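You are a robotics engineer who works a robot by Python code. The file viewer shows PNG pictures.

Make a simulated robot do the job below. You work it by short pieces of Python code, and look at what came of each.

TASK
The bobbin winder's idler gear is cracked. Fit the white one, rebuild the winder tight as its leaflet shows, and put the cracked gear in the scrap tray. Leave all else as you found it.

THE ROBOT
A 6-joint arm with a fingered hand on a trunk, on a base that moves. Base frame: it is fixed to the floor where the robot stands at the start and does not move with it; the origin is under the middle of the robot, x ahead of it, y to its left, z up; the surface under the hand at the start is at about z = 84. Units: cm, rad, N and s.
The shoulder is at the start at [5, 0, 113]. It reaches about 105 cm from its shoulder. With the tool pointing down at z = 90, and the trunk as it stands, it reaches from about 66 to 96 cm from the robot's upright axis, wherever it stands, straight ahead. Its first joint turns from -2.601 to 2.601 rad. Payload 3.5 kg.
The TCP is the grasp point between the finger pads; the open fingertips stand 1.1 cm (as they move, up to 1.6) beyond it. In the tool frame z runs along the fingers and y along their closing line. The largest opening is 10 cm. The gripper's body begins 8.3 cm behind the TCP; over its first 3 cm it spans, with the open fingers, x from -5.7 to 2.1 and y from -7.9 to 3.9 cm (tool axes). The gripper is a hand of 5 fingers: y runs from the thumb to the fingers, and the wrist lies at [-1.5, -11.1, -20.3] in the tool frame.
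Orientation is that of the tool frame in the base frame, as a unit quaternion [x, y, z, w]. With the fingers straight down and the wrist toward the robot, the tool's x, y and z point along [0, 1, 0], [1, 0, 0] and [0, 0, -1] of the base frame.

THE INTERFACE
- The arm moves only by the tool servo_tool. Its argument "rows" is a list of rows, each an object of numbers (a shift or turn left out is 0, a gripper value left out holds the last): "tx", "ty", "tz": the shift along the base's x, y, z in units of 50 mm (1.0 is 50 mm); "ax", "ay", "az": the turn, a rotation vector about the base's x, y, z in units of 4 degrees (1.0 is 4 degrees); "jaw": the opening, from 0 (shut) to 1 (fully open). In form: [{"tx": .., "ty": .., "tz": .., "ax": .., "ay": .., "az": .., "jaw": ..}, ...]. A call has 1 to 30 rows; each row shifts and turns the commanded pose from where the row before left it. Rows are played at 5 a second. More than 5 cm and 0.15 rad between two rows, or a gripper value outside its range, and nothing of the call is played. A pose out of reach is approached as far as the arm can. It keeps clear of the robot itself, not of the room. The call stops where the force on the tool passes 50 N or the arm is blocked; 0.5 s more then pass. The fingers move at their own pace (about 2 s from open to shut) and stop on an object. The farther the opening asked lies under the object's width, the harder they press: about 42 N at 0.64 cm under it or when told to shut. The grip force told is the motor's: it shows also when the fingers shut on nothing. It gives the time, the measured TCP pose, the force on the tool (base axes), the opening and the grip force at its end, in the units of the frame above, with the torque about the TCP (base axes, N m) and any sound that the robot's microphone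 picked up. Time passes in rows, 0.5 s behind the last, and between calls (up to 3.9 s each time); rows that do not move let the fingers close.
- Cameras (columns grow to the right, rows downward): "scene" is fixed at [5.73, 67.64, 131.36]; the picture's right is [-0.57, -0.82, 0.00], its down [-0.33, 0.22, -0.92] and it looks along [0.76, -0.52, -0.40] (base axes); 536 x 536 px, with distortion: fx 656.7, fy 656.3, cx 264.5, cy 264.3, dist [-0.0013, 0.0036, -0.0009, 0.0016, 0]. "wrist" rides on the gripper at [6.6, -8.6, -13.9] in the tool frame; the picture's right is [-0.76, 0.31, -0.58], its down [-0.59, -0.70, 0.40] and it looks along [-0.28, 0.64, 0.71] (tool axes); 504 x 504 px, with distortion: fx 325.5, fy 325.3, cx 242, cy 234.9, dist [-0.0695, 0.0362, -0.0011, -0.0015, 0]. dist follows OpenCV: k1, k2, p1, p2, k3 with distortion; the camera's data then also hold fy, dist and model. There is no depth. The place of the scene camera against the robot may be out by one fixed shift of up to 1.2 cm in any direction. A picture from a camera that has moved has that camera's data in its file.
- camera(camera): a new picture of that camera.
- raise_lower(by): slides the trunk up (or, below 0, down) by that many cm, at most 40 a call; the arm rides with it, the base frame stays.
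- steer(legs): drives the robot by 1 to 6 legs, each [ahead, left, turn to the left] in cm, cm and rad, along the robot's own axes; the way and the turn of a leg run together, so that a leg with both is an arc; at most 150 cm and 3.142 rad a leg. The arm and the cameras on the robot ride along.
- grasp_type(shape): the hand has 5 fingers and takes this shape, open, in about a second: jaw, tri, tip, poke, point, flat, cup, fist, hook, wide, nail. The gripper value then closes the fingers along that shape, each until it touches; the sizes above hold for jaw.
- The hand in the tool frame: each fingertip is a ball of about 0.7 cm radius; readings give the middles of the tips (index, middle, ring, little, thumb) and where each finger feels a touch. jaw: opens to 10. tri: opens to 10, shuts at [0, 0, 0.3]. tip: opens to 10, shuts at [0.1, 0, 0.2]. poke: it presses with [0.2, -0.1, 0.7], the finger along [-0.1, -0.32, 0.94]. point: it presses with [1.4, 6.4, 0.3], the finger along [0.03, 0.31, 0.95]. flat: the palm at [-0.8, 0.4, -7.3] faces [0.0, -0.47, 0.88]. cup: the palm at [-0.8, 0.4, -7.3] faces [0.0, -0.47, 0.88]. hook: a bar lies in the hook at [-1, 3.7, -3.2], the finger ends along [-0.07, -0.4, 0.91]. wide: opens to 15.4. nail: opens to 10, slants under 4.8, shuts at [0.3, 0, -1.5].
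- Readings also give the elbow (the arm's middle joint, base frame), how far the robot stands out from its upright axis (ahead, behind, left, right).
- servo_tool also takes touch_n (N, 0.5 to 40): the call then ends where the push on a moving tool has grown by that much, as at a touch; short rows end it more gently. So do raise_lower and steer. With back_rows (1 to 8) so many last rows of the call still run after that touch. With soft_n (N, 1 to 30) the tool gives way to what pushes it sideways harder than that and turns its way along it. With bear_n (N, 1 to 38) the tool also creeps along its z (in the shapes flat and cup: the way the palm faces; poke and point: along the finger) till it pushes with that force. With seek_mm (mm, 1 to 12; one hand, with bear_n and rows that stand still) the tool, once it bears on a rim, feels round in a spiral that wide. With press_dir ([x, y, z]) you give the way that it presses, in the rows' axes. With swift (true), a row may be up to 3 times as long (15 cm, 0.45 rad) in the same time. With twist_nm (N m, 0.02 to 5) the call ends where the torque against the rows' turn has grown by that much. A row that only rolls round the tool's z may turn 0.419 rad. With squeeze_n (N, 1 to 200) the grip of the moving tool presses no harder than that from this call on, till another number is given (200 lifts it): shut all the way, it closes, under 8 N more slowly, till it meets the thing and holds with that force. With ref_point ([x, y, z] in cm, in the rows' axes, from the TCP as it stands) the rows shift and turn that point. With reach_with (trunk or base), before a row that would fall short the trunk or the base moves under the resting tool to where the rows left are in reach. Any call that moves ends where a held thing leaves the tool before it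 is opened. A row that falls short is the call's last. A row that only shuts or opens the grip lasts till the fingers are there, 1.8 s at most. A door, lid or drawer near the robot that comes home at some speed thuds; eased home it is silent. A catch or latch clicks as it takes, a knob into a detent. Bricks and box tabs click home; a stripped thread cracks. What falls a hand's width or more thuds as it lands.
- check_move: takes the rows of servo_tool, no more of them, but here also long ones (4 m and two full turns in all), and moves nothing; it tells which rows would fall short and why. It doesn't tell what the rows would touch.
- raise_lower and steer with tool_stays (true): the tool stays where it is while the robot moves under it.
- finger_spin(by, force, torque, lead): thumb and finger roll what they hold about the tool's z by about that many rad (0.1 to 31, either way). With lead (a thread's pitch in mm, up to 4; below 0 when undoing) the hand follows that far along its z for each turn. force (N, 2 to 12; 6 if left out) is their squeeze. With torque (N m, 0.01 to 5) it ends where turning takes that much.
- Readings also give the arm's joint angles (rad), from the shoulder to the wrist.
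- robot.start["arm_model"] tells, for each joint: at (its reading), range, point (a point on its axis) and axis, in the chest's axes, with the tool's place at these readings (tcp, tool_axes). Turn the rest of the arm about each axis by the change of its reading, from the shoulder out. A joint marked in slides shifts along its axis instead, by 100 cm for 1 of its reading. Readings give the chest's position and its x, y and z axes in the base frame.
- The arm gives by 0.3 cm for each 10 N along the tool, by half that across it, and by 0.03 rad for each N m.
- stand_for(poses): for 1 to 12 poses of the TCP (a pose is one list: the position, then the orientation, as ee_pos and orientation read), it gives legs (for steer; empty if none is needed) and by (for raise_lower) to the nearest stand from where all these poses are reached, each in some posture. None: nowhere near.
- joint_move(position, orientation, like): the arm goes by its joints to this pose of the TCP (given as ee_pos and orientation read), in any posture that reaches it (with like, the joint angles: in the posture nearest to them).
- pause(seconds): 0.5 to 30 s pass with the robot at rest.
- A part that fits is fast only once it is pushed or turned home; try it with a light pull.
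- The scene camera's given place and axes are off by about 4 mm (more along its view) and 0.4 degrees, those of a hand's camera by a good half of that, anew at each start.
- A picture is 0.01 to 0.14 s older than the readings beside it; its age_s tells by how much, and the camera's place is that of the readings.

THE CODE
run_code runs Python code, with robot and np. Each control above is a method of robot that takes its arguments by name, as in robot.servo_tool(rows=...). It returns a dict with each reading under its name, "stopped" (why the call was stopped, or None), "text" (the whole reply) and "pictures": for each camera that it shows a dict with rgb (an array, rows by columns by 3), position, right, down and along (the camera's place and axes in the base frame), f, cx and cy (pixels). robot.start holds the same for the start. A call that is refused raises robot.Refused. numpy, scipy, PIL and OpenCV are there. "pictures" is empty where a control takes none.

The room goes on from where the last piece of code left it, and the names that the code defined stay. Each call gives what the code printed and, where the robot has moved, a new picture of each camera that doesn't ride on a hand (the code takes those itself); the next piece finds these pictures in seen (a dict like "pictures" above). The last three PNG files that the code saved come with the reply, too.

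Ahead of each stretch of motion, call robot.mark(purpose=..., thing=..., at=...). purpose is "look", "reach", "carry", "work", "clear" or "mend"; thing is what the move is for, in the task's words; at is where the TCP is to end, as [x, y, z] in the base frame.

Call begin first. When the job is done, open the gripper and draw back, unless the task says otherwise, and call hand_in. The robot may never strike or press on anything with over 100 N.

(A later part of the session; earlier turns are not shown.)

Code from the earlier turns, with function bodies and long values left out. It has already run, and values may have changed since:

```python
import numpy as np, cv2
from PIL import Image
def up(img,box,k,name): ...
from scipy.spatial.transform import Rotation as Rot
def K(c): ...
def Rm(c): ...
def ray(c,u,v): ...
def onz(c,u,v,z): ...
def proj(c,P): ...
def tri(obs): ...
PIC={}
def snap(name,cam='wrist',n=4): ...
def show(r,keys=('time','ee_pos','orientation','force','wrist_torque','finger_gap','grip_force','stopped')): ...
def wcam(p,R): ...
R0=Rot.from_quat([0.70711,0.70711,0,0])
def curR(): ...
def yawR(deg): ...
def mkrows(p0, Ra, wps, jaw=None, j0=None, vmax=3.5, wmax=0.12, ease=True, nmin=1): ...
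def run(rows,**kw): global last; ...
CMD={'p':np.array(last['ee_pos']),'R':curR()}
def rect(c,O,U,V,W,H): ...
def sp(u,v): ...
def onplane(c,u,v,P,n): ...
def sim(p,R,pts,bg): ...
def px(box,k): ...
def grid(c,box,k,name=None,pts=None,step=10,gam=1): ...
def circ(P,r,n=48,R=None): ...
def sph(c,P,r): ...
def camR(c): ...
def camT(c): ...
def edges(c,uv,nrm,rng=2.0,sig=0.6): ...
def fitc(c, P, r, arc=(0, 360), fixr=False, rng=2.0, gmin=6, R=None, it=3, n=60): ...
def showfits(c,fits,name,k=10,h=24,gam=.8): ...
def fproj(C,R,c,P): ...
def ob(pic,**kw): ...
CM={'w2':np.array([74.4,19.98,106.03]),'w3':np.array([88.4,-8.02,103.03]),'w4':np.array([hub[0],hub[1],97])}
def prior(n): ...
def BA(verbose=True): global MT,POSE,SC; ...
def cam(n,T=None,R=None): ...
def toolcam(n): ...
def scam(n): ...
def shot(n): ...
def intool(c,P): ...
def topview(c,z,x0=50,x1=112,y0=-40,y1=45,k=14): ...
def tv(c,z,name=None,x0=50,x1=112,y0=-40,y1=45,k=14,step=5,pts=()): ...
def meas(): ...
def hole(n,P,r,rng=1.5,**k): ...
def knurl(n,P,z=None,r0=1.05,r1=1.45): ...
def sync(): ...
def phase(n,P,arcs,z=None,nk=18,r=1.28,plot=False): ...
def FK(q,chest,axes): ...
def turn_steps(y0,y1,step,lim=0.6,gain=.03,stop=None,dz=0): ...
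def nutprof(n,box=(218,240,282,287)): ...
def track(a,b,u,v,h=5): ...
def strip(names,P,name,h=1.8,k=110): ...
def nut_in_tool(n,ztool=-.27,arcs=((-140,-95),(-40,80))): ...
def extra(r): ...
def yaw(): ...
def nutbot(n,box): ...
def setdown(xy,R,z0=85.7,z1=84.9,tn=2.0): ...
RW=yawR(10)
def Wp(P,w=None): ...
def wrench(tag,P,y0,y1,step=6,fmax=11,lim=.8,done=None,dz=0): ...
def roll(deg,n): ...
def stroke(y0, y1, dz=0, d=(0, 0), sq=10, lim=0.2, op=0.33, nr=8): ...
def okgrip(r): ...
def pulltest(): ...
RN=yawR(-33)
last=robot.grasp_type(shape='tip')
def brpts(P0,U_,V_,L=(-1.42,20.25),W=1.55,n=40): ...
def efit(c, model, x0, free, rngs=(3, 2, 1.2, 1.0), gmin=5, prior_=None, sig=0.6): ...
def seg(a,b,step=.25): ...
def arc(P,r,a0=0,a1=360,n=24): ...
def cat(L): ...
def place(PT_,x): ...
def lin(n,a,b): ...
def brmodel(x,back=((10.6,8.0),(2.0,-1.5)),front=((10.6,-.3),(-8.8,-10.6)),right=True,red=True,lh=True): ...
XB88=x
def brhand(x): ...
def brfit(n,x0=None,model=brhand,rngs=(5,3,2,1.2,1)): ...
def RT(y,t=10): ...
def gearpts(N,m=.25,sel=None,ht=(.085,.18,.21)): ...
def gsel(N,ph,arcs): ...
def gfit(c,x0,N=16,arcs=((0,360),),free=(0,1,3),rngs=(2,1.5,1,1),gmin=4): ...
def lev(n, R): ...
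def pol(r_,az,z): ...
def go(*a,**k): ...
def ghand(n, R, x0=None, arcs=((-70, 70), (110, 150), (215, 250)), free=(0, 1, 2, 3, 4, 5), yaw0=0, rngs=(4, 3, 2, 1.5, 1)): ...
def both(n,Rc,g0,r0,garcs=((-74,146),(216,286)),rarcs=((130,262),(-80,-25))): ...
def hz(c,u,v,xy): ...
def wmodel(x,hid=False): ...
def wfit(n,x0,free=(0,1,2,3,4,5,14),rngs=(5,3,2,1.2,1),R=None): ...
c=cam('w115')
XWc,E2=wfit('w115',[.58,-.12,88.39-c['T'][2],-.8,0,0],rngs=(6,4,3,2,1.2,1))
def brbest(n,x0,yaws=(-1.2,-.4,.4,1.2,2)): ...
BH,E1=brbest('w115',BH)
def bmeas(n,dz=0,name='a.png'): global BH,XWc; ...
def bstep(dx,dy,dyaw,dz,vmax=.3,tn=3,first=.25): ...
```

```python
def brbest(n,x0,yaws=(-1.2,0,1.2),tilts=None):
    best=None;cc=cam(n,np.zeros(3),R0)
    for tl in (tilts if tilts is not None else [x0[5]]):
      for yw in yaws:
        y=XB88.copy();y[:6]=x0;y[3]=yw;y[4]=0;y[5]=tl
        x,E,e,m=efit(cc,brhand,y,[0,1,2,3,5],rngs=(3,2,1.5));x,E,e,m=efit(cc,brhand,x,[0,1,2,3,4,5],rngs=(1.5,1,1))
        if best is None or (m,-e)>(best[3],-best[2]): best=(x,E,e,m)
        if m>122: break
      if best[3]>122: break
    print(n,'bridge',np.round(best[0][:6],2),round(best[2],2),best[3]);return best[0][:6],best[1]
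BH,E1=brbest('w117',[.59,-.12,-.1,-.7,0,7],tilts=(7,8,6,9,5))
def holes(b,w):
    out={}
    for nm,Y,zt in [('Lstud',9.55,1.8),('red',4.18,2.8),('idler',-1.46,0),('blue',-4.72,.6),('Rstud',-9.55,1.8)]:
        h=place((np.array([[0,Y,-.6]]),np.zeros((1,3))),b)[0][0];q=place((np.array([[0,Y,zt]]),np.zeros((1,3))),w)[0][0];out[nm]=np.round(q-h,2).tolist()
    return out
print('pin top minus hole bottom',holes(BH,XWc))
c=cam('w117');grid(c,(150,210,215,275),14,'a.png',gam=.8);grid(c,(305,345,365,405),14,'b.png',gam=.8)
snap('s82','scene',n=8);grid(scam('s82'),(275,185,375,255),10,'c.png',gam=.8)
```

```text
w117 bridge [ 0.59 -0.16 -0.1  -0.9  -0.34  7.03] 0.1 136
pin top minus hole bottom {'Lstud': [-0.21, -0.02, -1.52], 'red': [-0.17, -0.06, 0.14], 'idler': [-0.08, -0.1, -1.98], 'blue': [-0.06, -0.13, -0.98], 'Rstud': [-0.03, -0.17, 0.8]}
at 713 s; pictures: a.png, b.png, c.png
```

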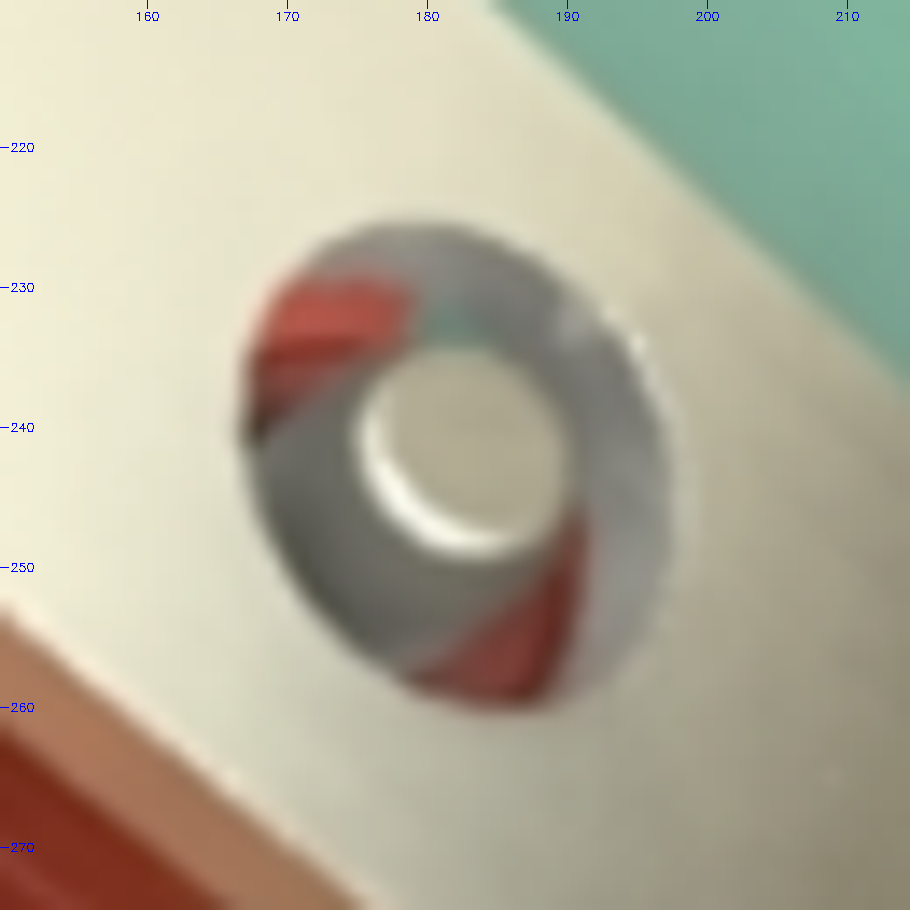

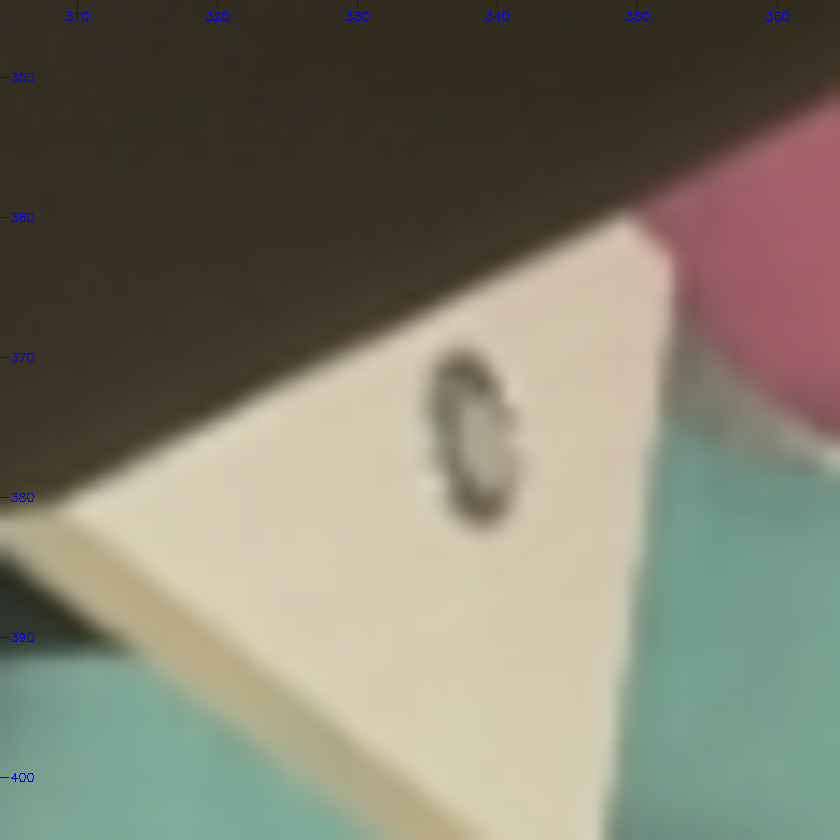

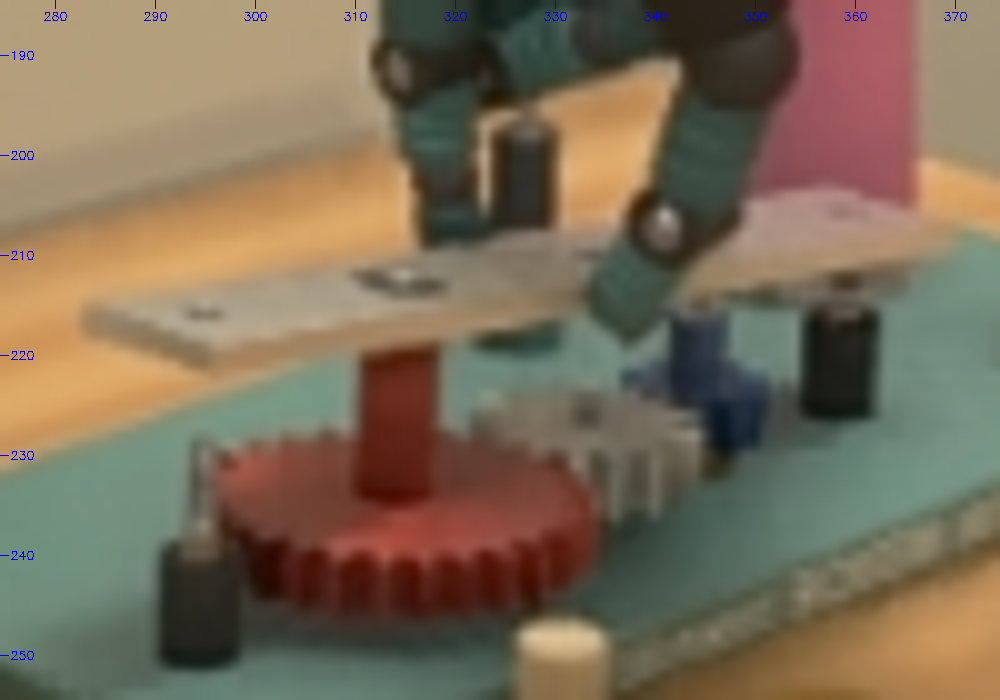

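```python
BY={'y':10.75,'t':0}
def bstep2(dx,dy,dyaw,dtilt,dz,vmax=.15,tn=3,up=0.0):
    y0=BY['y'];Rz0=Rot.from_euler('z',y0,degrees=True);Rz1=Rot.from_euler('z',y0+dyaw,degrees=True)
    b=np.r_[BH[:2],0];p=CMD['p']+Rz0.apply(b+[dx,dy,0])-Rz1.apply(b)
    w=[(p+[0,0,up],RT(y0+dyaw,BY['t']))]*(1 if (dx or dy or dyaw) else 0)+[(p+[0,0,dz],RT(y0+dyaw,BY['t']+dtilt))]
    BY['y']+=dyaw;BY['t']+=dtilt
    return go(w,vmax=vmax,wmax=.02,ease=False,touch_n=tn)
print(np.degrees((CMD['R']*R0.inv()).as_rotvec()))
def bmeas(n,tilts,name='a.png'):
    global BH,XWc
    snap(n,n=6);CM[n]=CMD['p'].copy();c=cam(n);print(c['T'],last['fingertips'][0],last['fingertips'][4])
    BH,E1=brbest(n,BH,tilts=tilts)
    t=BY['t'];Rt=Rot.from_euler('x',t,degrees=True);ctr=Rt.apply([BH[0],-.15,88.39-c['T'][2]])
    XWc,E2=wfit(n,np.r_[ctr,10.4-BY['y'],-.5,t],rngs=(7,5,3,2,1.2,1))
    # express in the winder's frame
    Rw=Rot.from_euler('z',XWc[3],degrees=True)*Rot.from_euler('yx',XWc[4:6],degrees=True);out={}
    for nm,Y,zt in [('Lstud',9.55,1.8),('red',4.18,2.8),('idler',-1.46,0),('blue',-4.72,.6),('Rstud',-9.55,1.8)]:
        h=Rw.inv().apply(place((np.array([[0,Y,-.6]]),np.zeros((1,3))),BH)[0][0]-XWc[:3]);out[nm]=np.round(np.array([0,Y,zt])-h,2).tolist()
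    print('pin top minus hole bottom',out,'rel tilt',round(BH[5]-XWc[5],2),'rel yaw',round(XWc[3]-BH[3],2))
    grid(c,(0,110,400,440),3,name,step=20,pts=[(E1,),(E2,(0,0,255))]);return out
r=bstep2(-.13,-.03,.6,3,-.5,vmax=.1,up=.05)
o=bmeas('w118',(7,8.5,5.5,10,12))
```

```text
[ 0.    0.   10.75]
{'time': 714.9, 'ee_pos': [94.0, -8.68, 90.77], 'orientation': [0.634, 0.773, -0.018, 0.019], 'force': [0.2, -0.7, -1.1], 'wrist_torque': [0.0, -0.02, -0.01], 'finger_gap': 2.98, 'grip_force': 12.8, 'stopped': None}
touch: [[0.05, 2.14, 0.41], -, -, -, [0.05, -1.01, 0.19]]
[93.95 -8.65 90.67] [-0.02, 2.56, 0.36] [0.01, -1.6, 0.15]
w118 bridge [ 0.59 -0.13 -0.1  -0.84 -0.42  1.47] 0.09 134
w118 winder [ 0.6   0.01 -2.42 -0.89 -0.48  2.98] [-20.91 -13.92] 0.1 185
pin top minus hole bottom {'Lstud': [-0.0, 0.04, 0.33], 'red': [-0.01, 0.04, 1.19], 'idler': [-0.01, 0.03, -1.76], 'blue': [-0.01, 0.03, -1.25], 'Rstud': [-0.02, 0.03, -0.17]} rel tilt -1.51 rel yaw -0.04
at 715 s; pictures: scene, a.png
```

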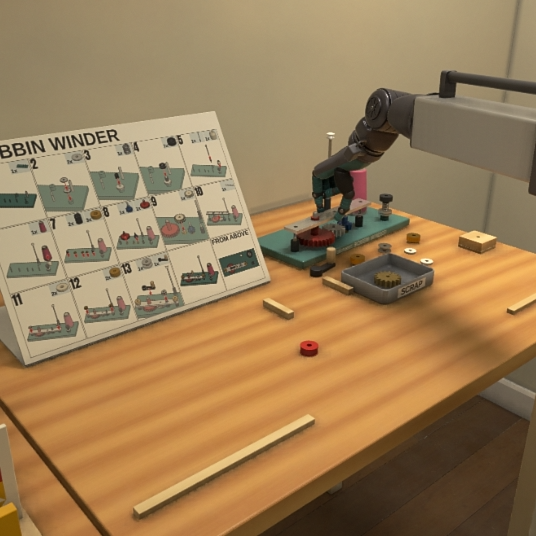

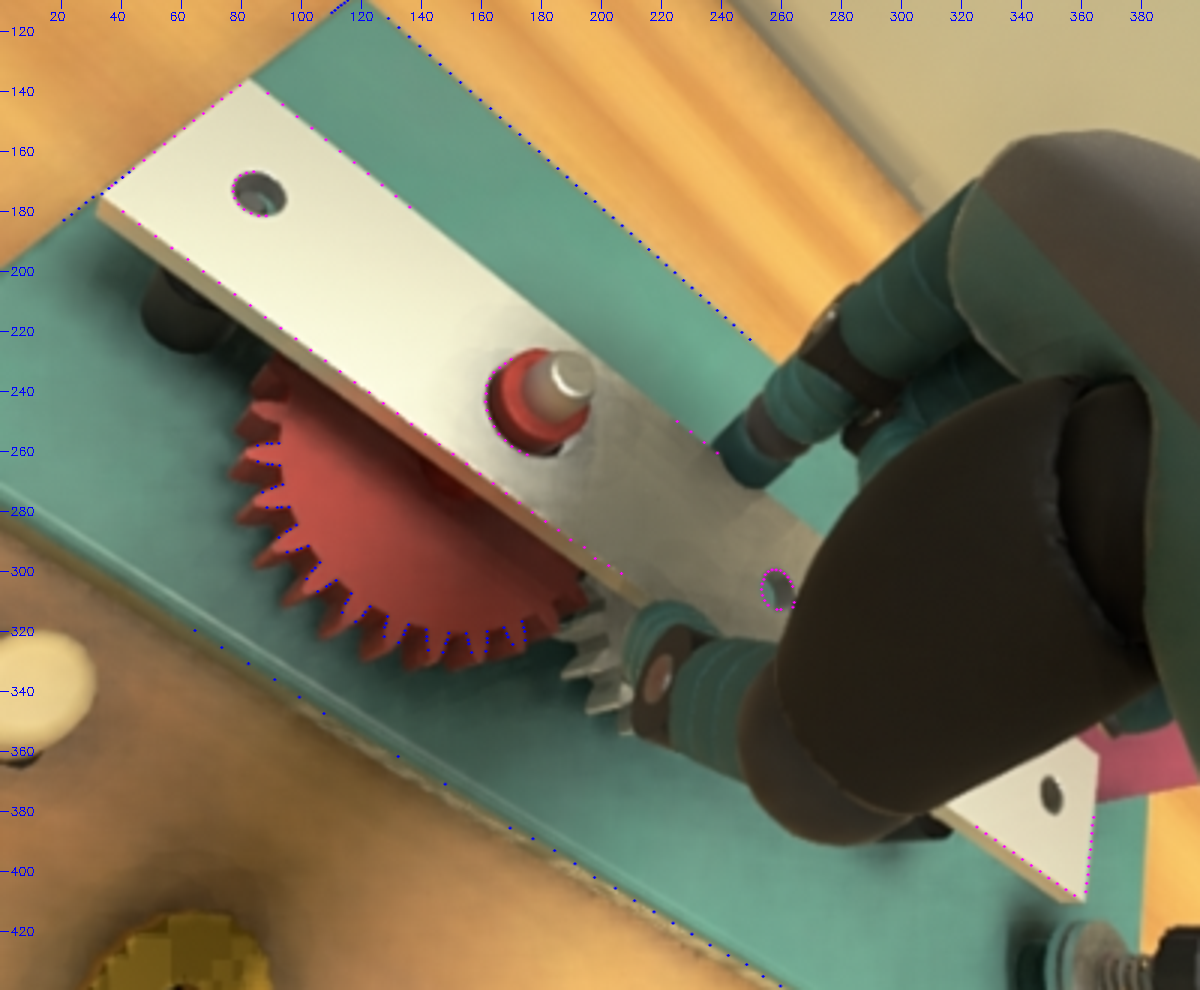

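```python
r=bstep2(0,0,0,-1.7,-1.1,vmax=.2)
o=bmeas('w119',(1.3,3,-.5,-2.5,5,-5))
if not r['stopped'] and o['Lstud'][2]>.7 and o['Rstud'][2]>.7:
    r=bstep2(0,0,0,0,-1.5,vmax=.15,tn=3.5)
    o=bmeas('w120',(1.3,3,-.5,-2.5,5,-5),'b.png');print(r.get('touch'))
```

```text
{'time': 716.6, 'ee_pos': [94.11, -8.58, 89.56], 'orientation': [0.635, 0.772, -0.009, 0.004], 'force': [-0.9, -0.3, -1.0], 'wrist_torque': [0.01, 0.03, -0.01], 'finger_gap': 2.92, 'grip_force': 12.8, 'stopped': None}
touch: [[0.08, 2.16, 0.42], -, -, -, [-0.03, -1.02, 0.21]]
[94.02 -8.63 89.54] [0.02, 2.57, 0.39] [0.05, -1.5, 0.17]
w119 bridge [ 0.64 -0.13 -0.1  -0.9  -0.3   0.3 ] 0.1 129
w119 winder [ 0.54 -0.06 -1.2  -0.9  -0.47  1.17] [-20.91 -13.93] 0.1 179
pin top minus hole bottom {'Lstud': [-0.11, 0.06, 1.44], 'red': [-0.11, 0.06, 2.36], 'idler': [-0.11, 0.06, -0.52], 'blue': [-0.11, 0.06, 0.03], 'Rstud': [-0.11, 0.06, 1.15]} rel tilt -0.87 rel yaw 0.0
{'time': 718.0, 'ee_pos': [94.13, -8.59, 89.4], 'orientation': [0.636, 0.772, -0.008, 0.005], 'force': [-1.1, 0.1, 0.4], 'wrist_torque': [0.0, 0.02, -0.02], 'finger_gap': 2.93, 'grip_force': 13.1, 'stopped': "stopped in row 4: the force on the tool changed by as much as was asked; the commanded pose now lies on the row's line, as far along as the tool got"}
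touch: [[-0.01, 2.12, 0.37], -, -, -, [-0.02, -0.98, 0.23]]
[94.04 -8.62 89.37] [0.02, 2.57, 0.39] [0.05, -1.5, 0.17]
w120 bridge [ 0.66 -0.14 -0.07 -0.92 -0.29 -1.03] 0.09 132
w120 winder [ 0.55 -0.08 -1.07 -0.9  -0.42  1.16] [-20.91 -13.8 ] 0.1 178
pin top minus hole bottom {'Lstud': [-0.11, 0.07, 1.77], 'red': [-0.11, 0.06, 2.56], 'idler': [-0.11, 0.06, -0.45], 'blue': [-0.11, 0.06, 0.02], 'Rstud': [-0.11, 0.05, 1.04]} rel tilt -2.18 rel yaw 0.02
[[-0.01, 2.12, 0.37], None, None, None, [-0.02, -0.98, 0.23]]
at 718 s; pictures: scene, a.png, b.png
```

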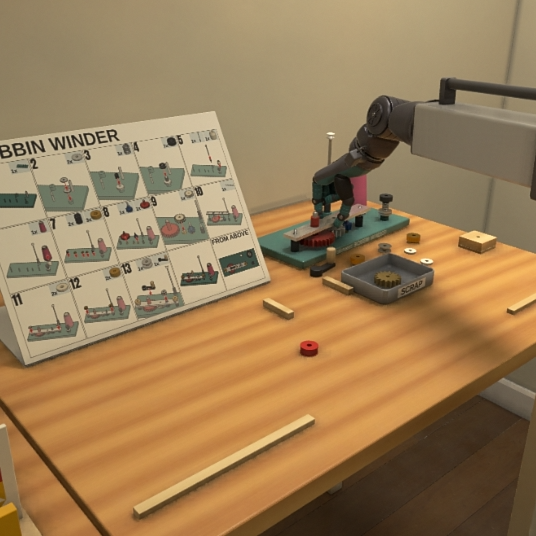

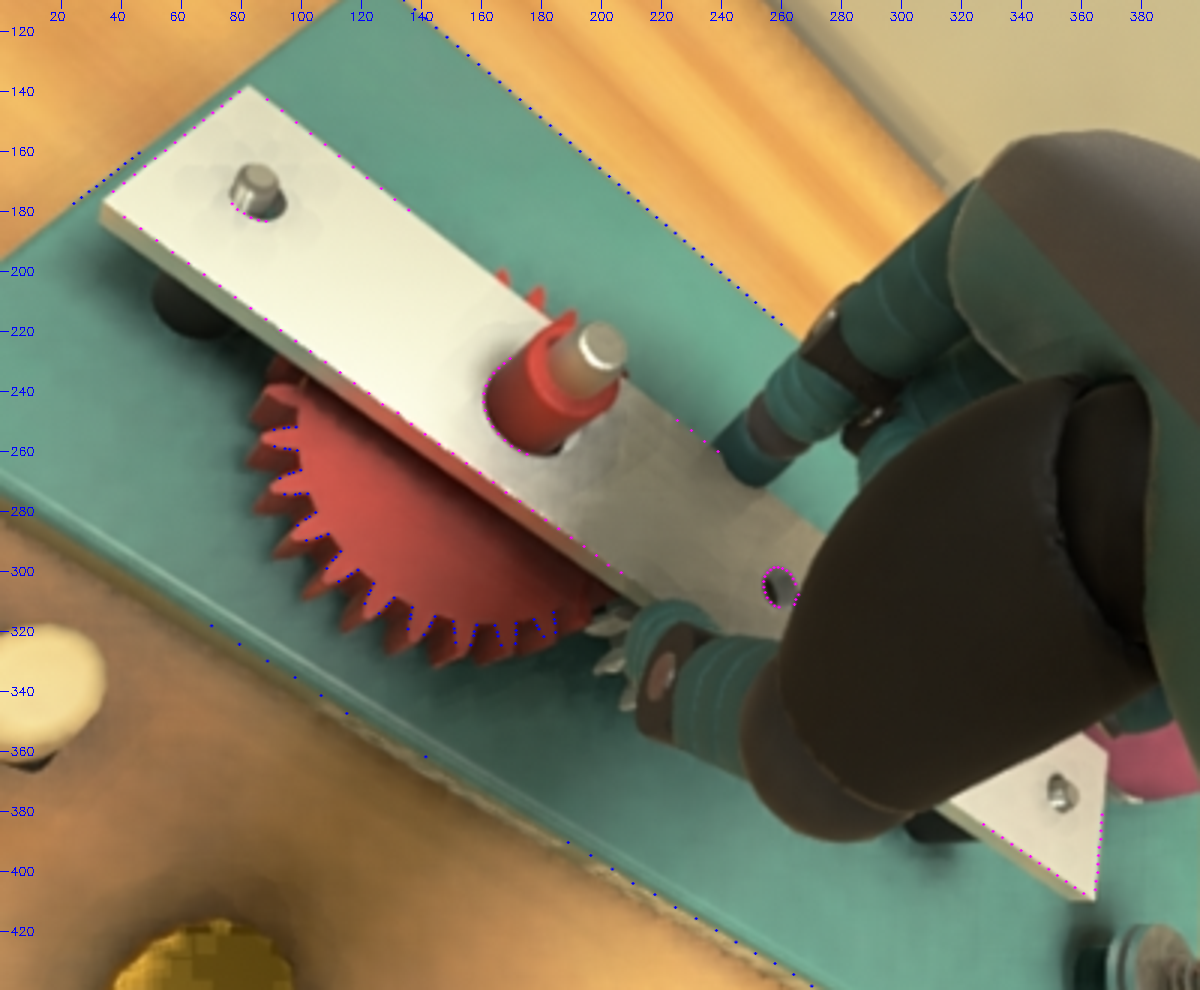

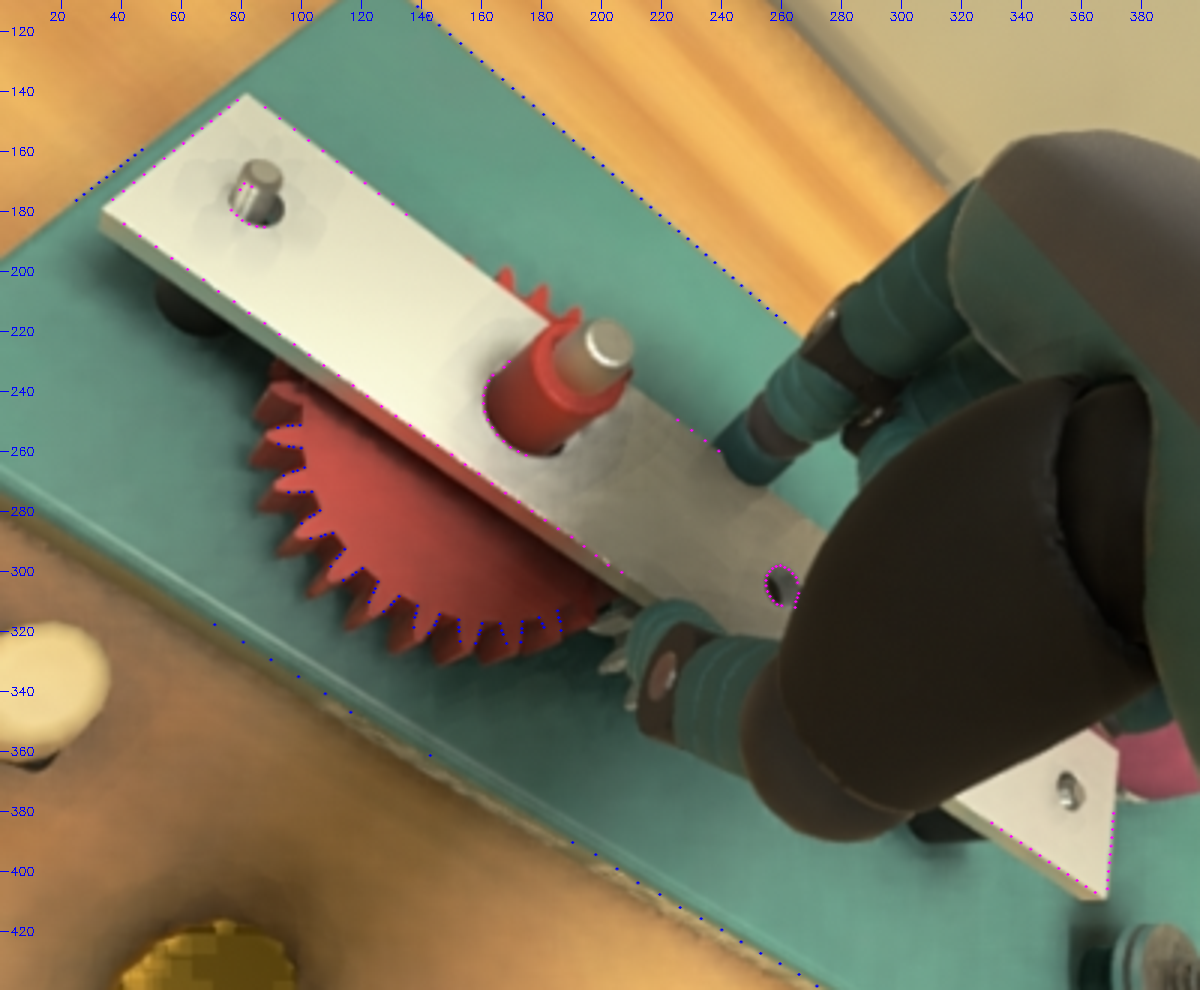

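```python
r=bstep2(-.16,.05,0,0,-1.25,vmax=.1,tn=3.5,up=.05)
o=bmeas('w121',(1.3,3,-.5,-2.5,5,-5));print(r.get('touch'),CMD['p'])
```

```text
{'time': 721.4, 'ee_pos': [93.77, -8.57, 88.56], 'orientation': [0.636, 0.772, -0.008, 0.005], 'force': [0.7, -0.8, 0.1], 'wrist_torque': [0.01, -0.01, -0.02], 'finger_gap': 2.84, 'grip_force': 12.9, 'stopped': "stopped in row 14: the force on the tool changed by as much as was asked; the commanded pose now lies on the row's line, as far along as the tool got"}
touch: [[-0.02, 2.31, 0.24], -, -, -, [-0.08, -0.94, 0.2]]
[93.74 -8.57 88.5 ] [0.02, 2.67, 0.4] [-0.02, -1.36, 0.18]
w121 bridge [ 0.76 -0.16 -0.07 -0.9   0.28  1.1 ] 0.1 136
w121 winder [ 0.84 -0.23 -0.11 -0.91 -0.37  1.17] [-20.91 -14.04] 0.11 177
pin top minus hole bottom {'Lstud': [0.09, -0.07, 2.37], 'red': [0.09, -0.07, 3.36], 'idler': [0.08, -0.07, 0.55], 'blue': [0.08, -0.07, 1.15], 'Rstud': [0.08, -0.07, 2.34]} rel tilt -0.07 rel yaw -0.0
[[-0.02, 2.31, 0.24], None, None, None, [-0.08, -0.94, 0.2]] [93.65 -8.7  88.5 ]
at 721 s; pictures: scene, a.png
```

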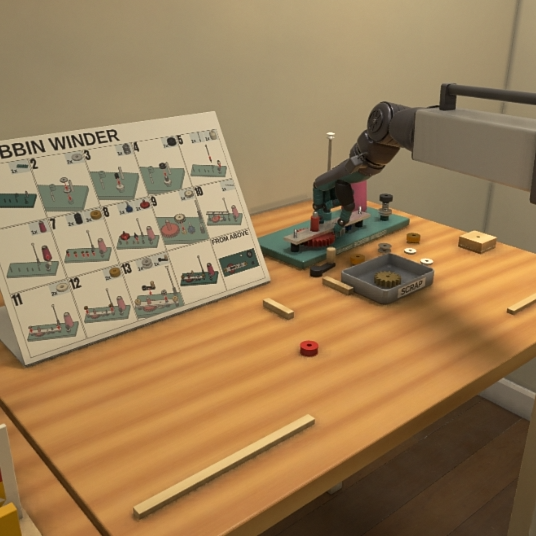

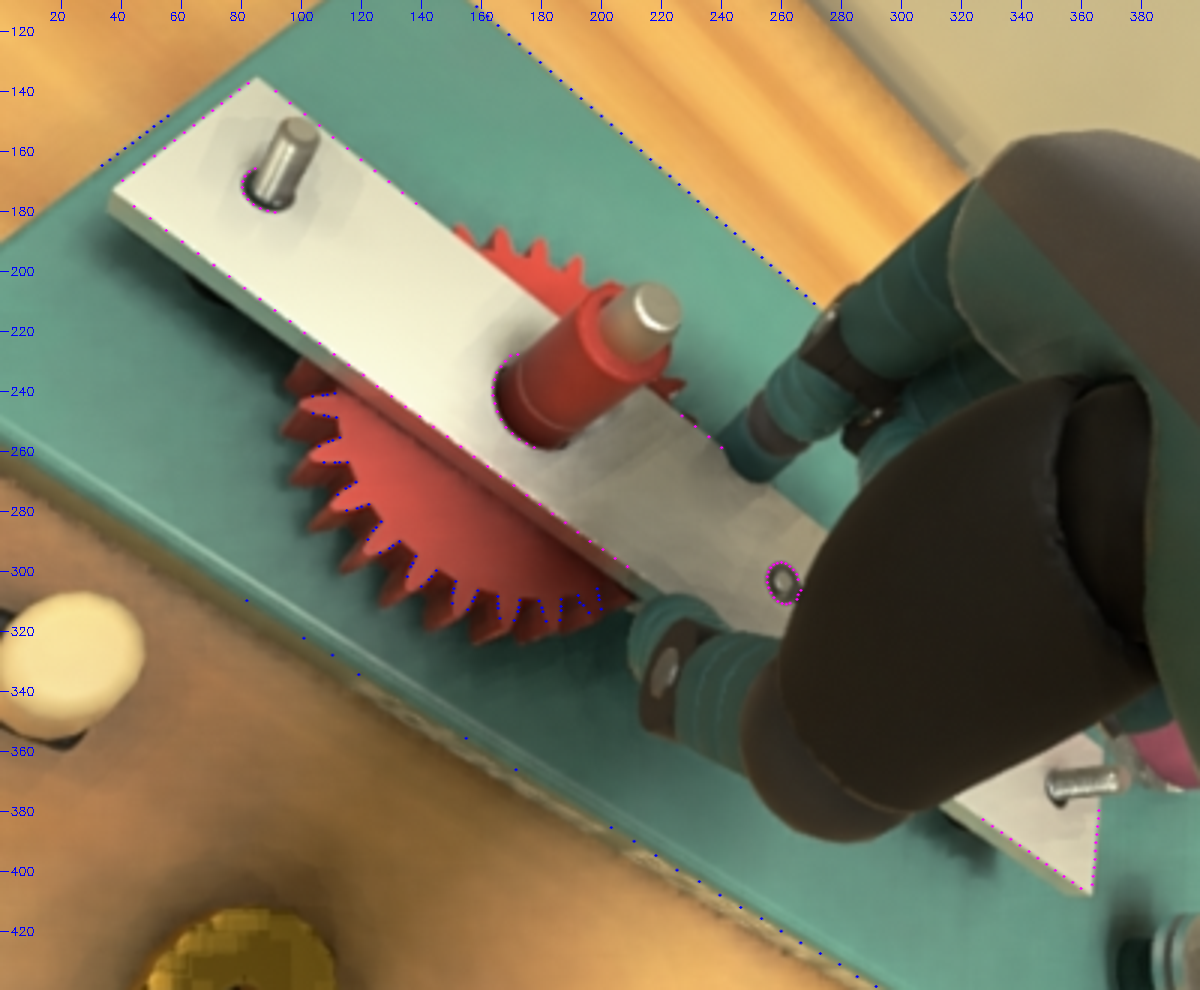

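```python
robot.mark(purpose='clear',thing='bridge',at=[88,-14.5,95])
r=run([{'jaw':.56},{},{}]);show(r);print(r.get('touch'))
p=CMD['p'].copy()
r=go([(p+[0,0,4],CMD['R']),([92,-10.5,94.8],RW)],vmax=1.6)
snap('w122',n=8);CM['w122']=CMD['p'].copy()
robot.mark(purpose='reach',thing='right washer',at=[83.5,-19.7,83.6])
r=go([([85,-17.8,93],RW)],vmax=3)
last=robot.grasp_type(shape='nail');show(last)
r=go([([83.6,-19.6,90],RW)],jaw=.29,vmax=.6)
r=go([([83.5,-19.7,85.2],RW)],jaw=.29,vmax=1.5);print(r['fingertips'])
c=shot('w123');grid(c,(140,200,340,400),5,'b.png')
grid(cam('w122'),(0,130,400,470),3,'a.png',step=20)
```

```text
{'time': 723.1, 'ee_pos': [93.75, -8.56, 88.56], 'orientation': [0.636, 0.772, -0.008, 0.005], 'force': [-0.3, 0.0, 0.2], 'wrist_torque': [0.01, -0.01, -0.01], 'finger_gap': 5.42, 'grip_force': 0.0, 'stopped': None}
None
{'time': 724.7, 'ee_pos': [92.33, -10.31, 94.89], 'orientation': [0.643, 0.766, -0.001, -0.003], 'force': [-0.4, 1.2, 0.4], 'wrist_torque': [0.0, -0.01, 0.03], 'finger_gap': 5.36, 'grip_force': 0.2, 'stopped': None}
{'time': 726.2, 'ee_pos': [85.32, -17.5, 93.01], 'orientation': [0.643, 0.766, -0.001, -0.003], 'force': [0.7, 0.3, 0.2], 'wrist_torque': [0.01, -0.04, 0.04], 'finger_gap': 5.36, 'grip_force': 0.0, 'stopped': None}
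{'time': 727.1, 'ee_pos': [85.14, -17.63, 92.99], 'orientation': [0.643, 0.766, -0.001, -0.003], 'force': [0.4, -0.3, 0.1], 'wrist_torque': [-0.02, 0.0, 0.02], 'finger_gap': 9.94, 'grip_force': 0.1, 'stopped': None}
{'time': 729.1, 'ee_pos': [83.89, -19.39, 89.96], 'orientation': [0.643, 0.766, -0.001, -0.003], 'force': [-0.6, -0.4, 0.3], 'wrist_torque': [0.01, -0.02, 0.01], 'finger_gap': 2.74, 'grip_force': 0.1, 'stopped': None}
{'time': 730.4, 'ee_pos': [83.65, -19.81, 85.24], 'orientation': [0.643, 0.766, -0.001, -0.003], 'force': [0.5, -0.9, -0.2], 'wrist_torque': [0.03, 0.03, 0.0], 'finger_gap': 2.82, 'grip_force': 0.1, 'stopped': None}
[[0.18, 2.21, -1.36], [-0.95, -1.26, -3.22], [-2.31, -1.76, -4.1], [-3.22, -1.47, -4.7], [0.35, -2.14, -1.49]]
w123 cmd [ 83.5 -19.7  85.2] cam [ 83.72 -19.66  85.19] tcp [ 83.65 -19.81  85.24] tips [0.18, 2.21, -1.36] [0.35, -2.14, -1.49]
at 730 s; pictures: scene, b.png, a.png
```

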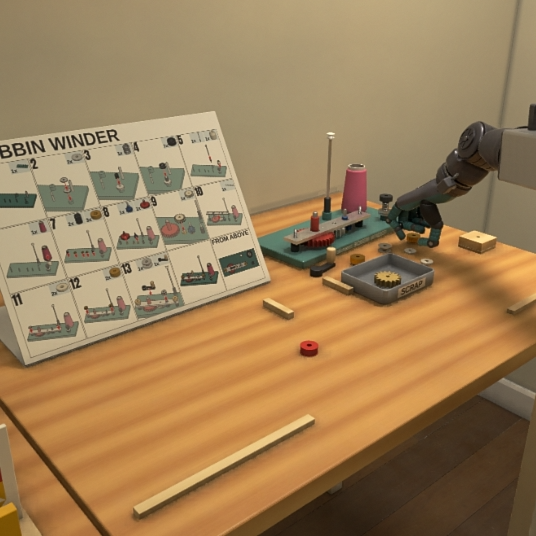

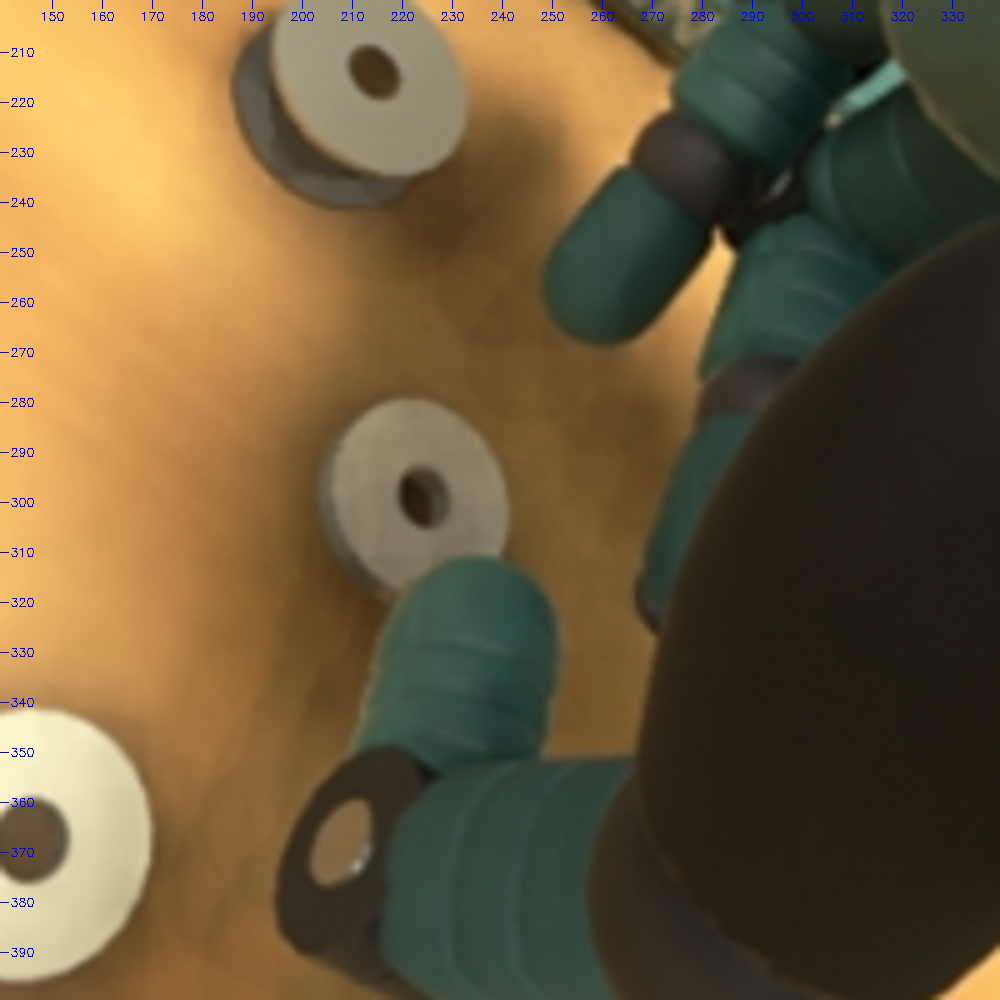

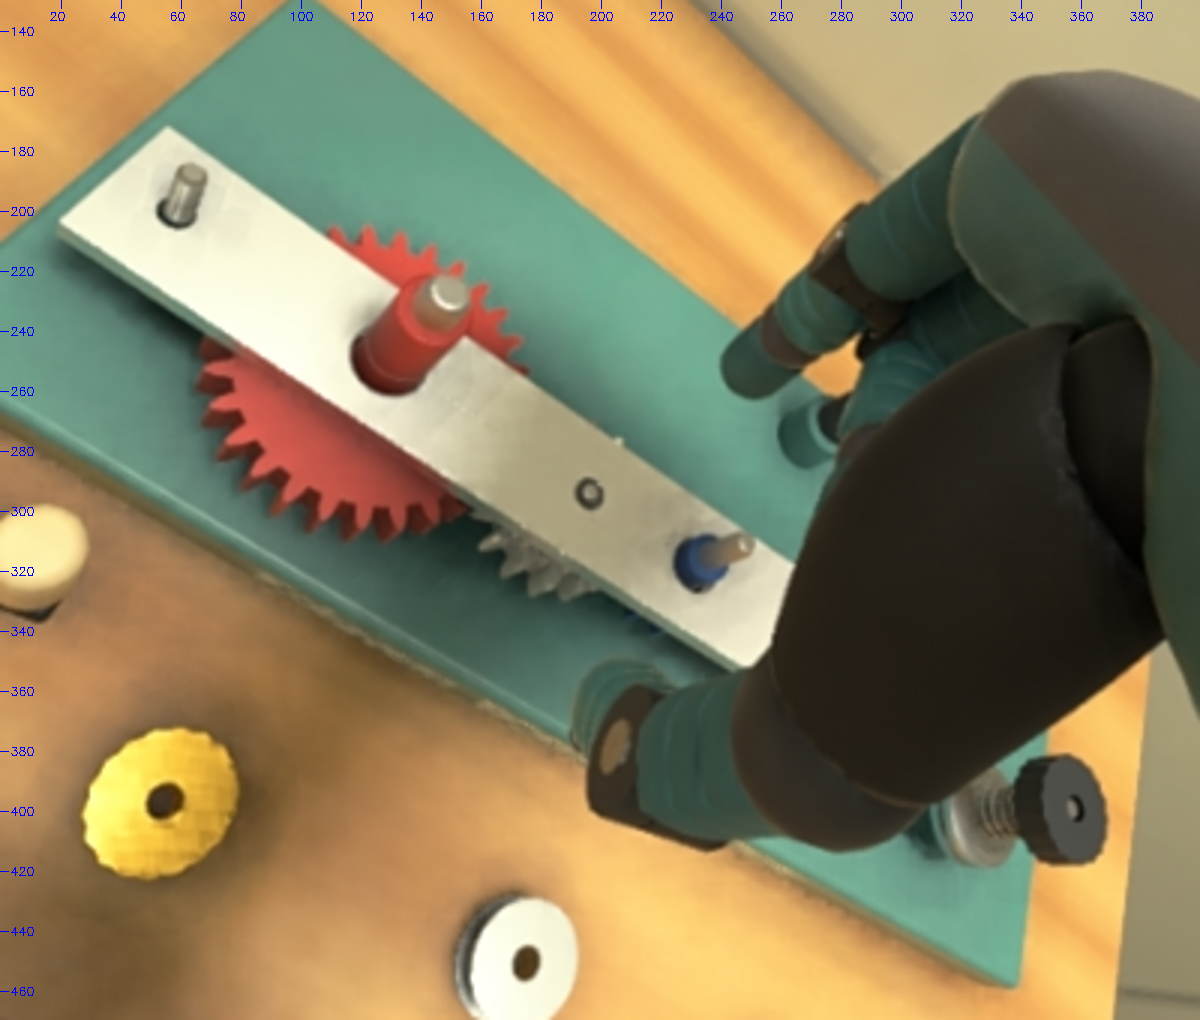

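```python
WA=dict(r=1.125,h=.33)
def wash(x,arcs=((-130,-40),(30,150))):
    L=[arc([0,0,0],x[6],a,b,int((b-a)/7)) for a,b in arcs]+[arc([0,0,0],x[7],n=24)];return place(cat(L),x)
def wafit(n,x0,free=(0,1,2),arcs=((-120,-35),(35,110)),R=None,rngs=(4,3,2,1.2,1),gmin=3):
    cc=cam(n,np.zeros(3),R0 if R is None else R);y=np.r_[x0,np.zeros(6-len(x0)),WA['r'],WA['h']]
    x,E,e,m=efit(cc,lambda x:wash(x,arcs),y,list(free),rngs=rngs,gmin=gmin,sig=.5);print(n,'washer',np.round(x,3).tolist(),round(e,2),m);return x,E
x,E=wafit('w86',[.15,.2,1.0],free=(0,1,6,7),arcs=((-150,70),));a=grid(cam('w86'),(205,255,275,325),8,pts=[(E,)])
WA['r'],WA['h']=x[6],x[7]
x,E=wafit('w123',[.1,.15,-.6],arcs=((-130,70),));b=grid(cam('w123'),(190,265,260,335),8,pts=[(E,)])
Image.fromarray(np.hstack([a,b])).save('a.png')
x1,E=wafit('w84',[.15,.2,1.0],free=(0,1));x1,E=wafit('w85',[.15,.2,1.0],free=(0,1))
```

```text
w86 washer [0.019, 0.503, 1.0, 0.0, 0.0, 0.0, 1.099, 0.331] 0.05 54
w123 washer [-0.002, 0.299, -0.628, 0.0, 0.0, 0.0, 1.099, 0.331] 0.09 47
w84 washer [0.068, 0.49, 1.0, 0.0, 0.0, 0.0, 1.099, 0.331] 0.21 40
w85 washer [0.053, 0.495, 1.0, 0.0, 0.0, 0.0, 1.099, 0.331] 0.2 45
at 730 s; pictures: a.png
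```

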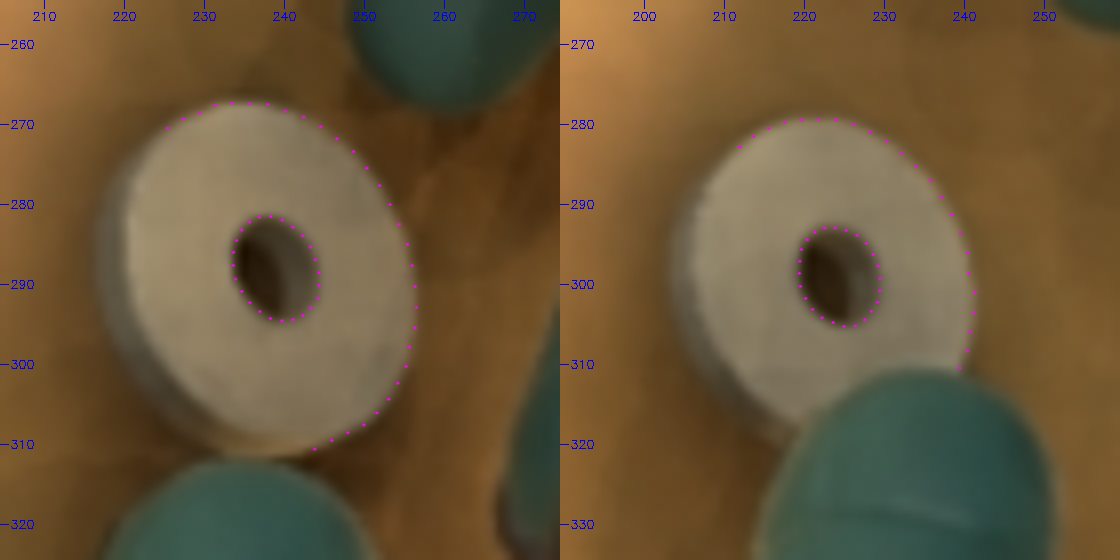

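```python
def wpick(d):
    p=CMD['p']+d
    r=go([(p+[0,0,-1.1],RW)],vmax=.5,touch_n=1.8,quiet=True)
    if not r['stopped']: r=go([(p+[0,0,-2.0],RW)],vmax=.08,ease=False,touch_n=1.8)
    r=run([{'jaw':0.0},{},{},{}],squeeze_n=5);show(r);print(r['fingertips'],r.get('touch'),r.get('mean force'));return r
r=wpick(np.array([-.06,0,0]))
c=shot('w124');x,E=wafit('w124',[.1,.3,.92],free=(0,1));a=grid(c,(195,245,285,335),6,pts=[(E,)])
robot.mark(purpose='carry',thing='right washer',at=[96.2,-18.0,87.9])
r=go([(CMD['p']+[0,0,2.4],RW)],vmax=.6);print(r['fingertips'])
c=shot('w125');x,E=wafit('w125',x[:3],free=(0,1));b=grid(c,(195,245,285,335),6,pts=[(E,)]);x2,E=wafit('w125',x[:3],free=(0,1,4,5))
Image.fromarray(np.hstack([a,b])).save('a.png')
```

```text
{'time': 734.1, 'ee_pos': [83.64, -19.69, 83.43], 'orientation': [0.643, 0.766, -0.001, -0.003], 'force': [0.1, 0.8, 0.7], 'wrist_torque': [0.0, 0.01, -0.03], 'finger_gap': 2.88, 'grip_force': 0.0, 'stopped': "stopped in row 9: the force on the tool changed by as much as was asked; the commanded pose now lies on the row's line, as far along as the tool got"}
{'time': 736.2, 'ee_pos': [83.63, -19.69, 83.48], 'orientation': [0.643, 0.766, -0.001, -0.003], 'force': [-0.3, 0.0, 2.2], 'wrist_torque': [0.0, 0.0, 0.03], 'finger_gap': 1.22, 'grip_force': 5.0, 'stopped': None}
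[[0.47, 1.36, -1.49], [-0.86, -1.54, -4.5], [-2.29, -2.01, -5.03], [-3.23, -1.7, -5.98], [0.33, -1.62, -1.48]] [[-0.01, 1.12, -0.78], None, None, None, [0.1, -0.94, -0.7]] [-0.16, -0.11, 0.95]
w124 cmd [ 83.44 -19.7   83.41] cam [ 83.48 -19.69  83.43] tcp [ 83.63 -19.69  83.48] tips [0.47, 1.36, -1.49] [0.33, -1.62, -1.48]
w124 washer [0.012, 0.221, 0.92, 0.0, 0.0, 0.0, 1.099, 0.331] 0.2 46
{'time': 737.8, 'ee_pos': [83.73, -19.7, 85.77], 'orientation': [0.643, 0.766, -0.001, -0.003], 'force': [0.8, 0.4, -0.5], 'wrist_torque': [0.01, -0.01, 0.0], 'finger_gap': 1.21, 'grip_force': 5.3, 'stopped': None}
touch: [[-0.01, 1.05, -0.82], -, -, -, [0.13, -0.99, -0.64]]
[[0.47, 1.36, -1.49], [-0.84, -1.62, -4.6], [-2.32, -1.93, -5.3], [-3.19, -1.72, -6.18], [0.36, -1.5, -1.36]]
w125 cmd [ 83.44 -19.7   85.81] cam [ 83.69 -19.68  85.83] tcp [ 83.73 -19.7   85.77] tips [0.47, 1.36, -1.49] [0.36, -1.5, -1.36]
w125 washer [-0.001, 0.226, 0.92, 0.0, 0.0, 0.0, 1.099, 0.331] 0.25 44
w125 washer [-0.007, 0.228, 0.92, 0.0, -2.123, -1.9, 1.099, 0.331] 0.19 44
at 738 s; pictures: scene, a.png
```

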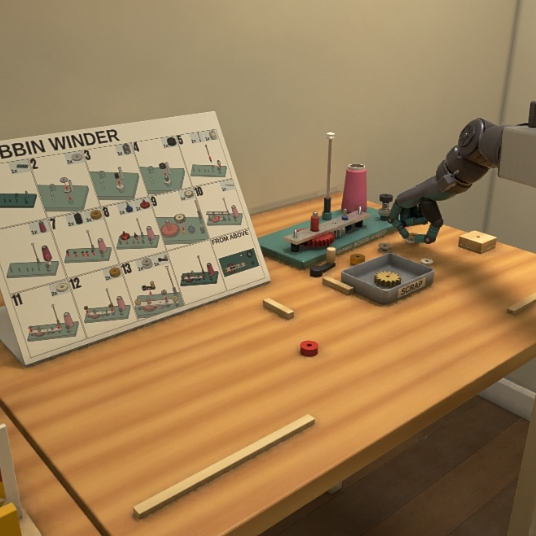

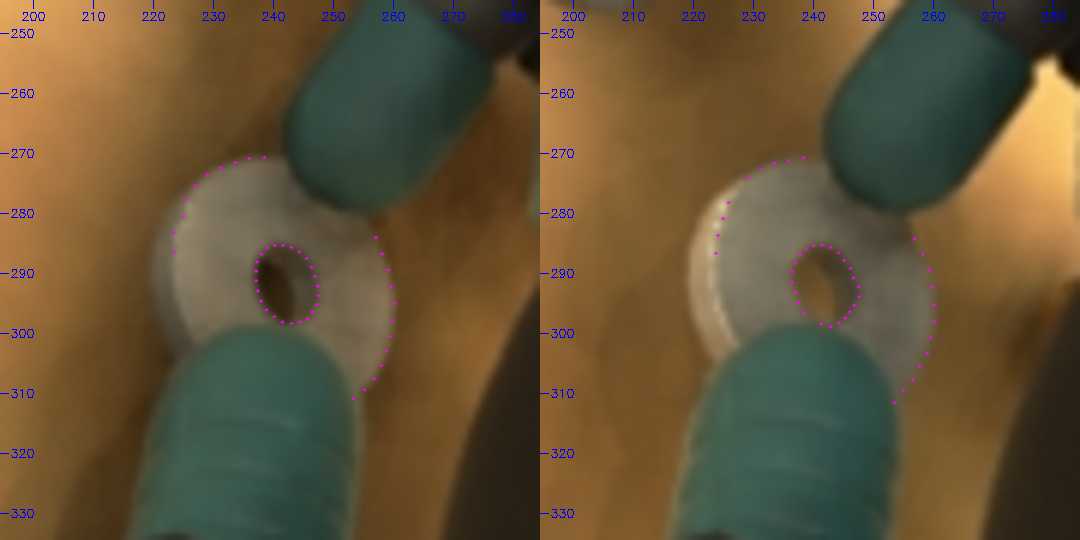

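```python
print('RN',np.degrees((RN*R0.inv()).as_rotvec()), [round(float(np.degrees((Rot.from_quat(PIC[n]['q'])*R0.inv()).as_rotvec()[2])),1) for n in ['w57','w66','w69','w75']])
# winder pose in the world from several pictures
WW=[]
for n,x0 in [('w122',None)]:
    c=cam(n);q=R0.apply(c['R'].inv().apply(np.array([94.6,-8.55,88.39])-c['T']))
    x,E=wfit(n,np.r_[q,.3,0,0],rngs=(7,5,3,2,1.2,1))
    f=lambda P:c['T']+c['R'].apply(R0.inv().apply(place((np.array([P]),np.zeros((1,3))),x)[0][0]))
    print(f([0,9.55,1.8]),f([0,-9.55,1.8]),f([0,0,0]))
x=XWc;c=cam('w121');print(f([0,9.55,1.8]),f([0,-9.55,1.8]),f([0,0,0]))
```

```text
RN [  0.   0. -33.] [-25.1, 50.1, -19.6, -33.1]
w122 winder [ 2.63  1.25 -6.63  0.56 -0.64  0.02] [-20.91 -14.47] 0.1 164
[92.83  0.66 90.02] [ 96.32 -18.12  89.98] [94.58 -8.73 88.2 ]
[92.92  0.75 90.2 ] [ 96.28 -18.05  90.17] [94.6  -8.64 88.38]
at 738 s; pictures: none, as the robot has not moved
```

```python
YW=-10;RR=yawR(YW)
off=Rot.from_euler('z',YW,degrees=True).apply([0,.22,0])
P=np.array([96.25,-17.9,91.7])-off
r=go([([85.5,-19.3,89.5],yawR(5)),([91,-18.6,92.3],yawR(-5)),(P+[-.8,0,.5],RR),(P,RR)],vmax=2)
snap('w126',n=8);CM['w126']=CMD['p'].copy();c=cam('w126');print(c['T'],r['fingertips'])
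WH,E=wafit('w126',x2[:3],free=(0,1,4,5))
grid(c,(130,230,300,370),7,'a.png',pts=[(E,)],gam=.8)
```

```text
{'time': 740.0, 'ee_pos': [96.52, -17.95, 91.7], 'orientation': [0.767, 0.641, -0.003, -0.004], 'force': [0.2, -0.3, -1.1], 'wrist_torque': [-0.01, -0.01, -0.02], 'finger_gap': 1.21, 'grip_force': 4.5, 'stopped': None}
touch: [[-0.09, 1.1, -0.76], -, -, -, [-0.05, -0.94, -0.63]]
[ 96.4  -18.    91.68] [[0.47, 1.36, -1.49], [-0.84, -1.62, -4.6], [-2.32, -1.93, -5.3], [-3.19, -1.72, -6.18], [0.36, -1.5, -1.36]]
w126 washer [-0.02, 0.231, 0.92, 0.0, -2.172, -3.91, 1.099, 0.331] 0.21 41
at 740 s; pictures: scene, a.png
```

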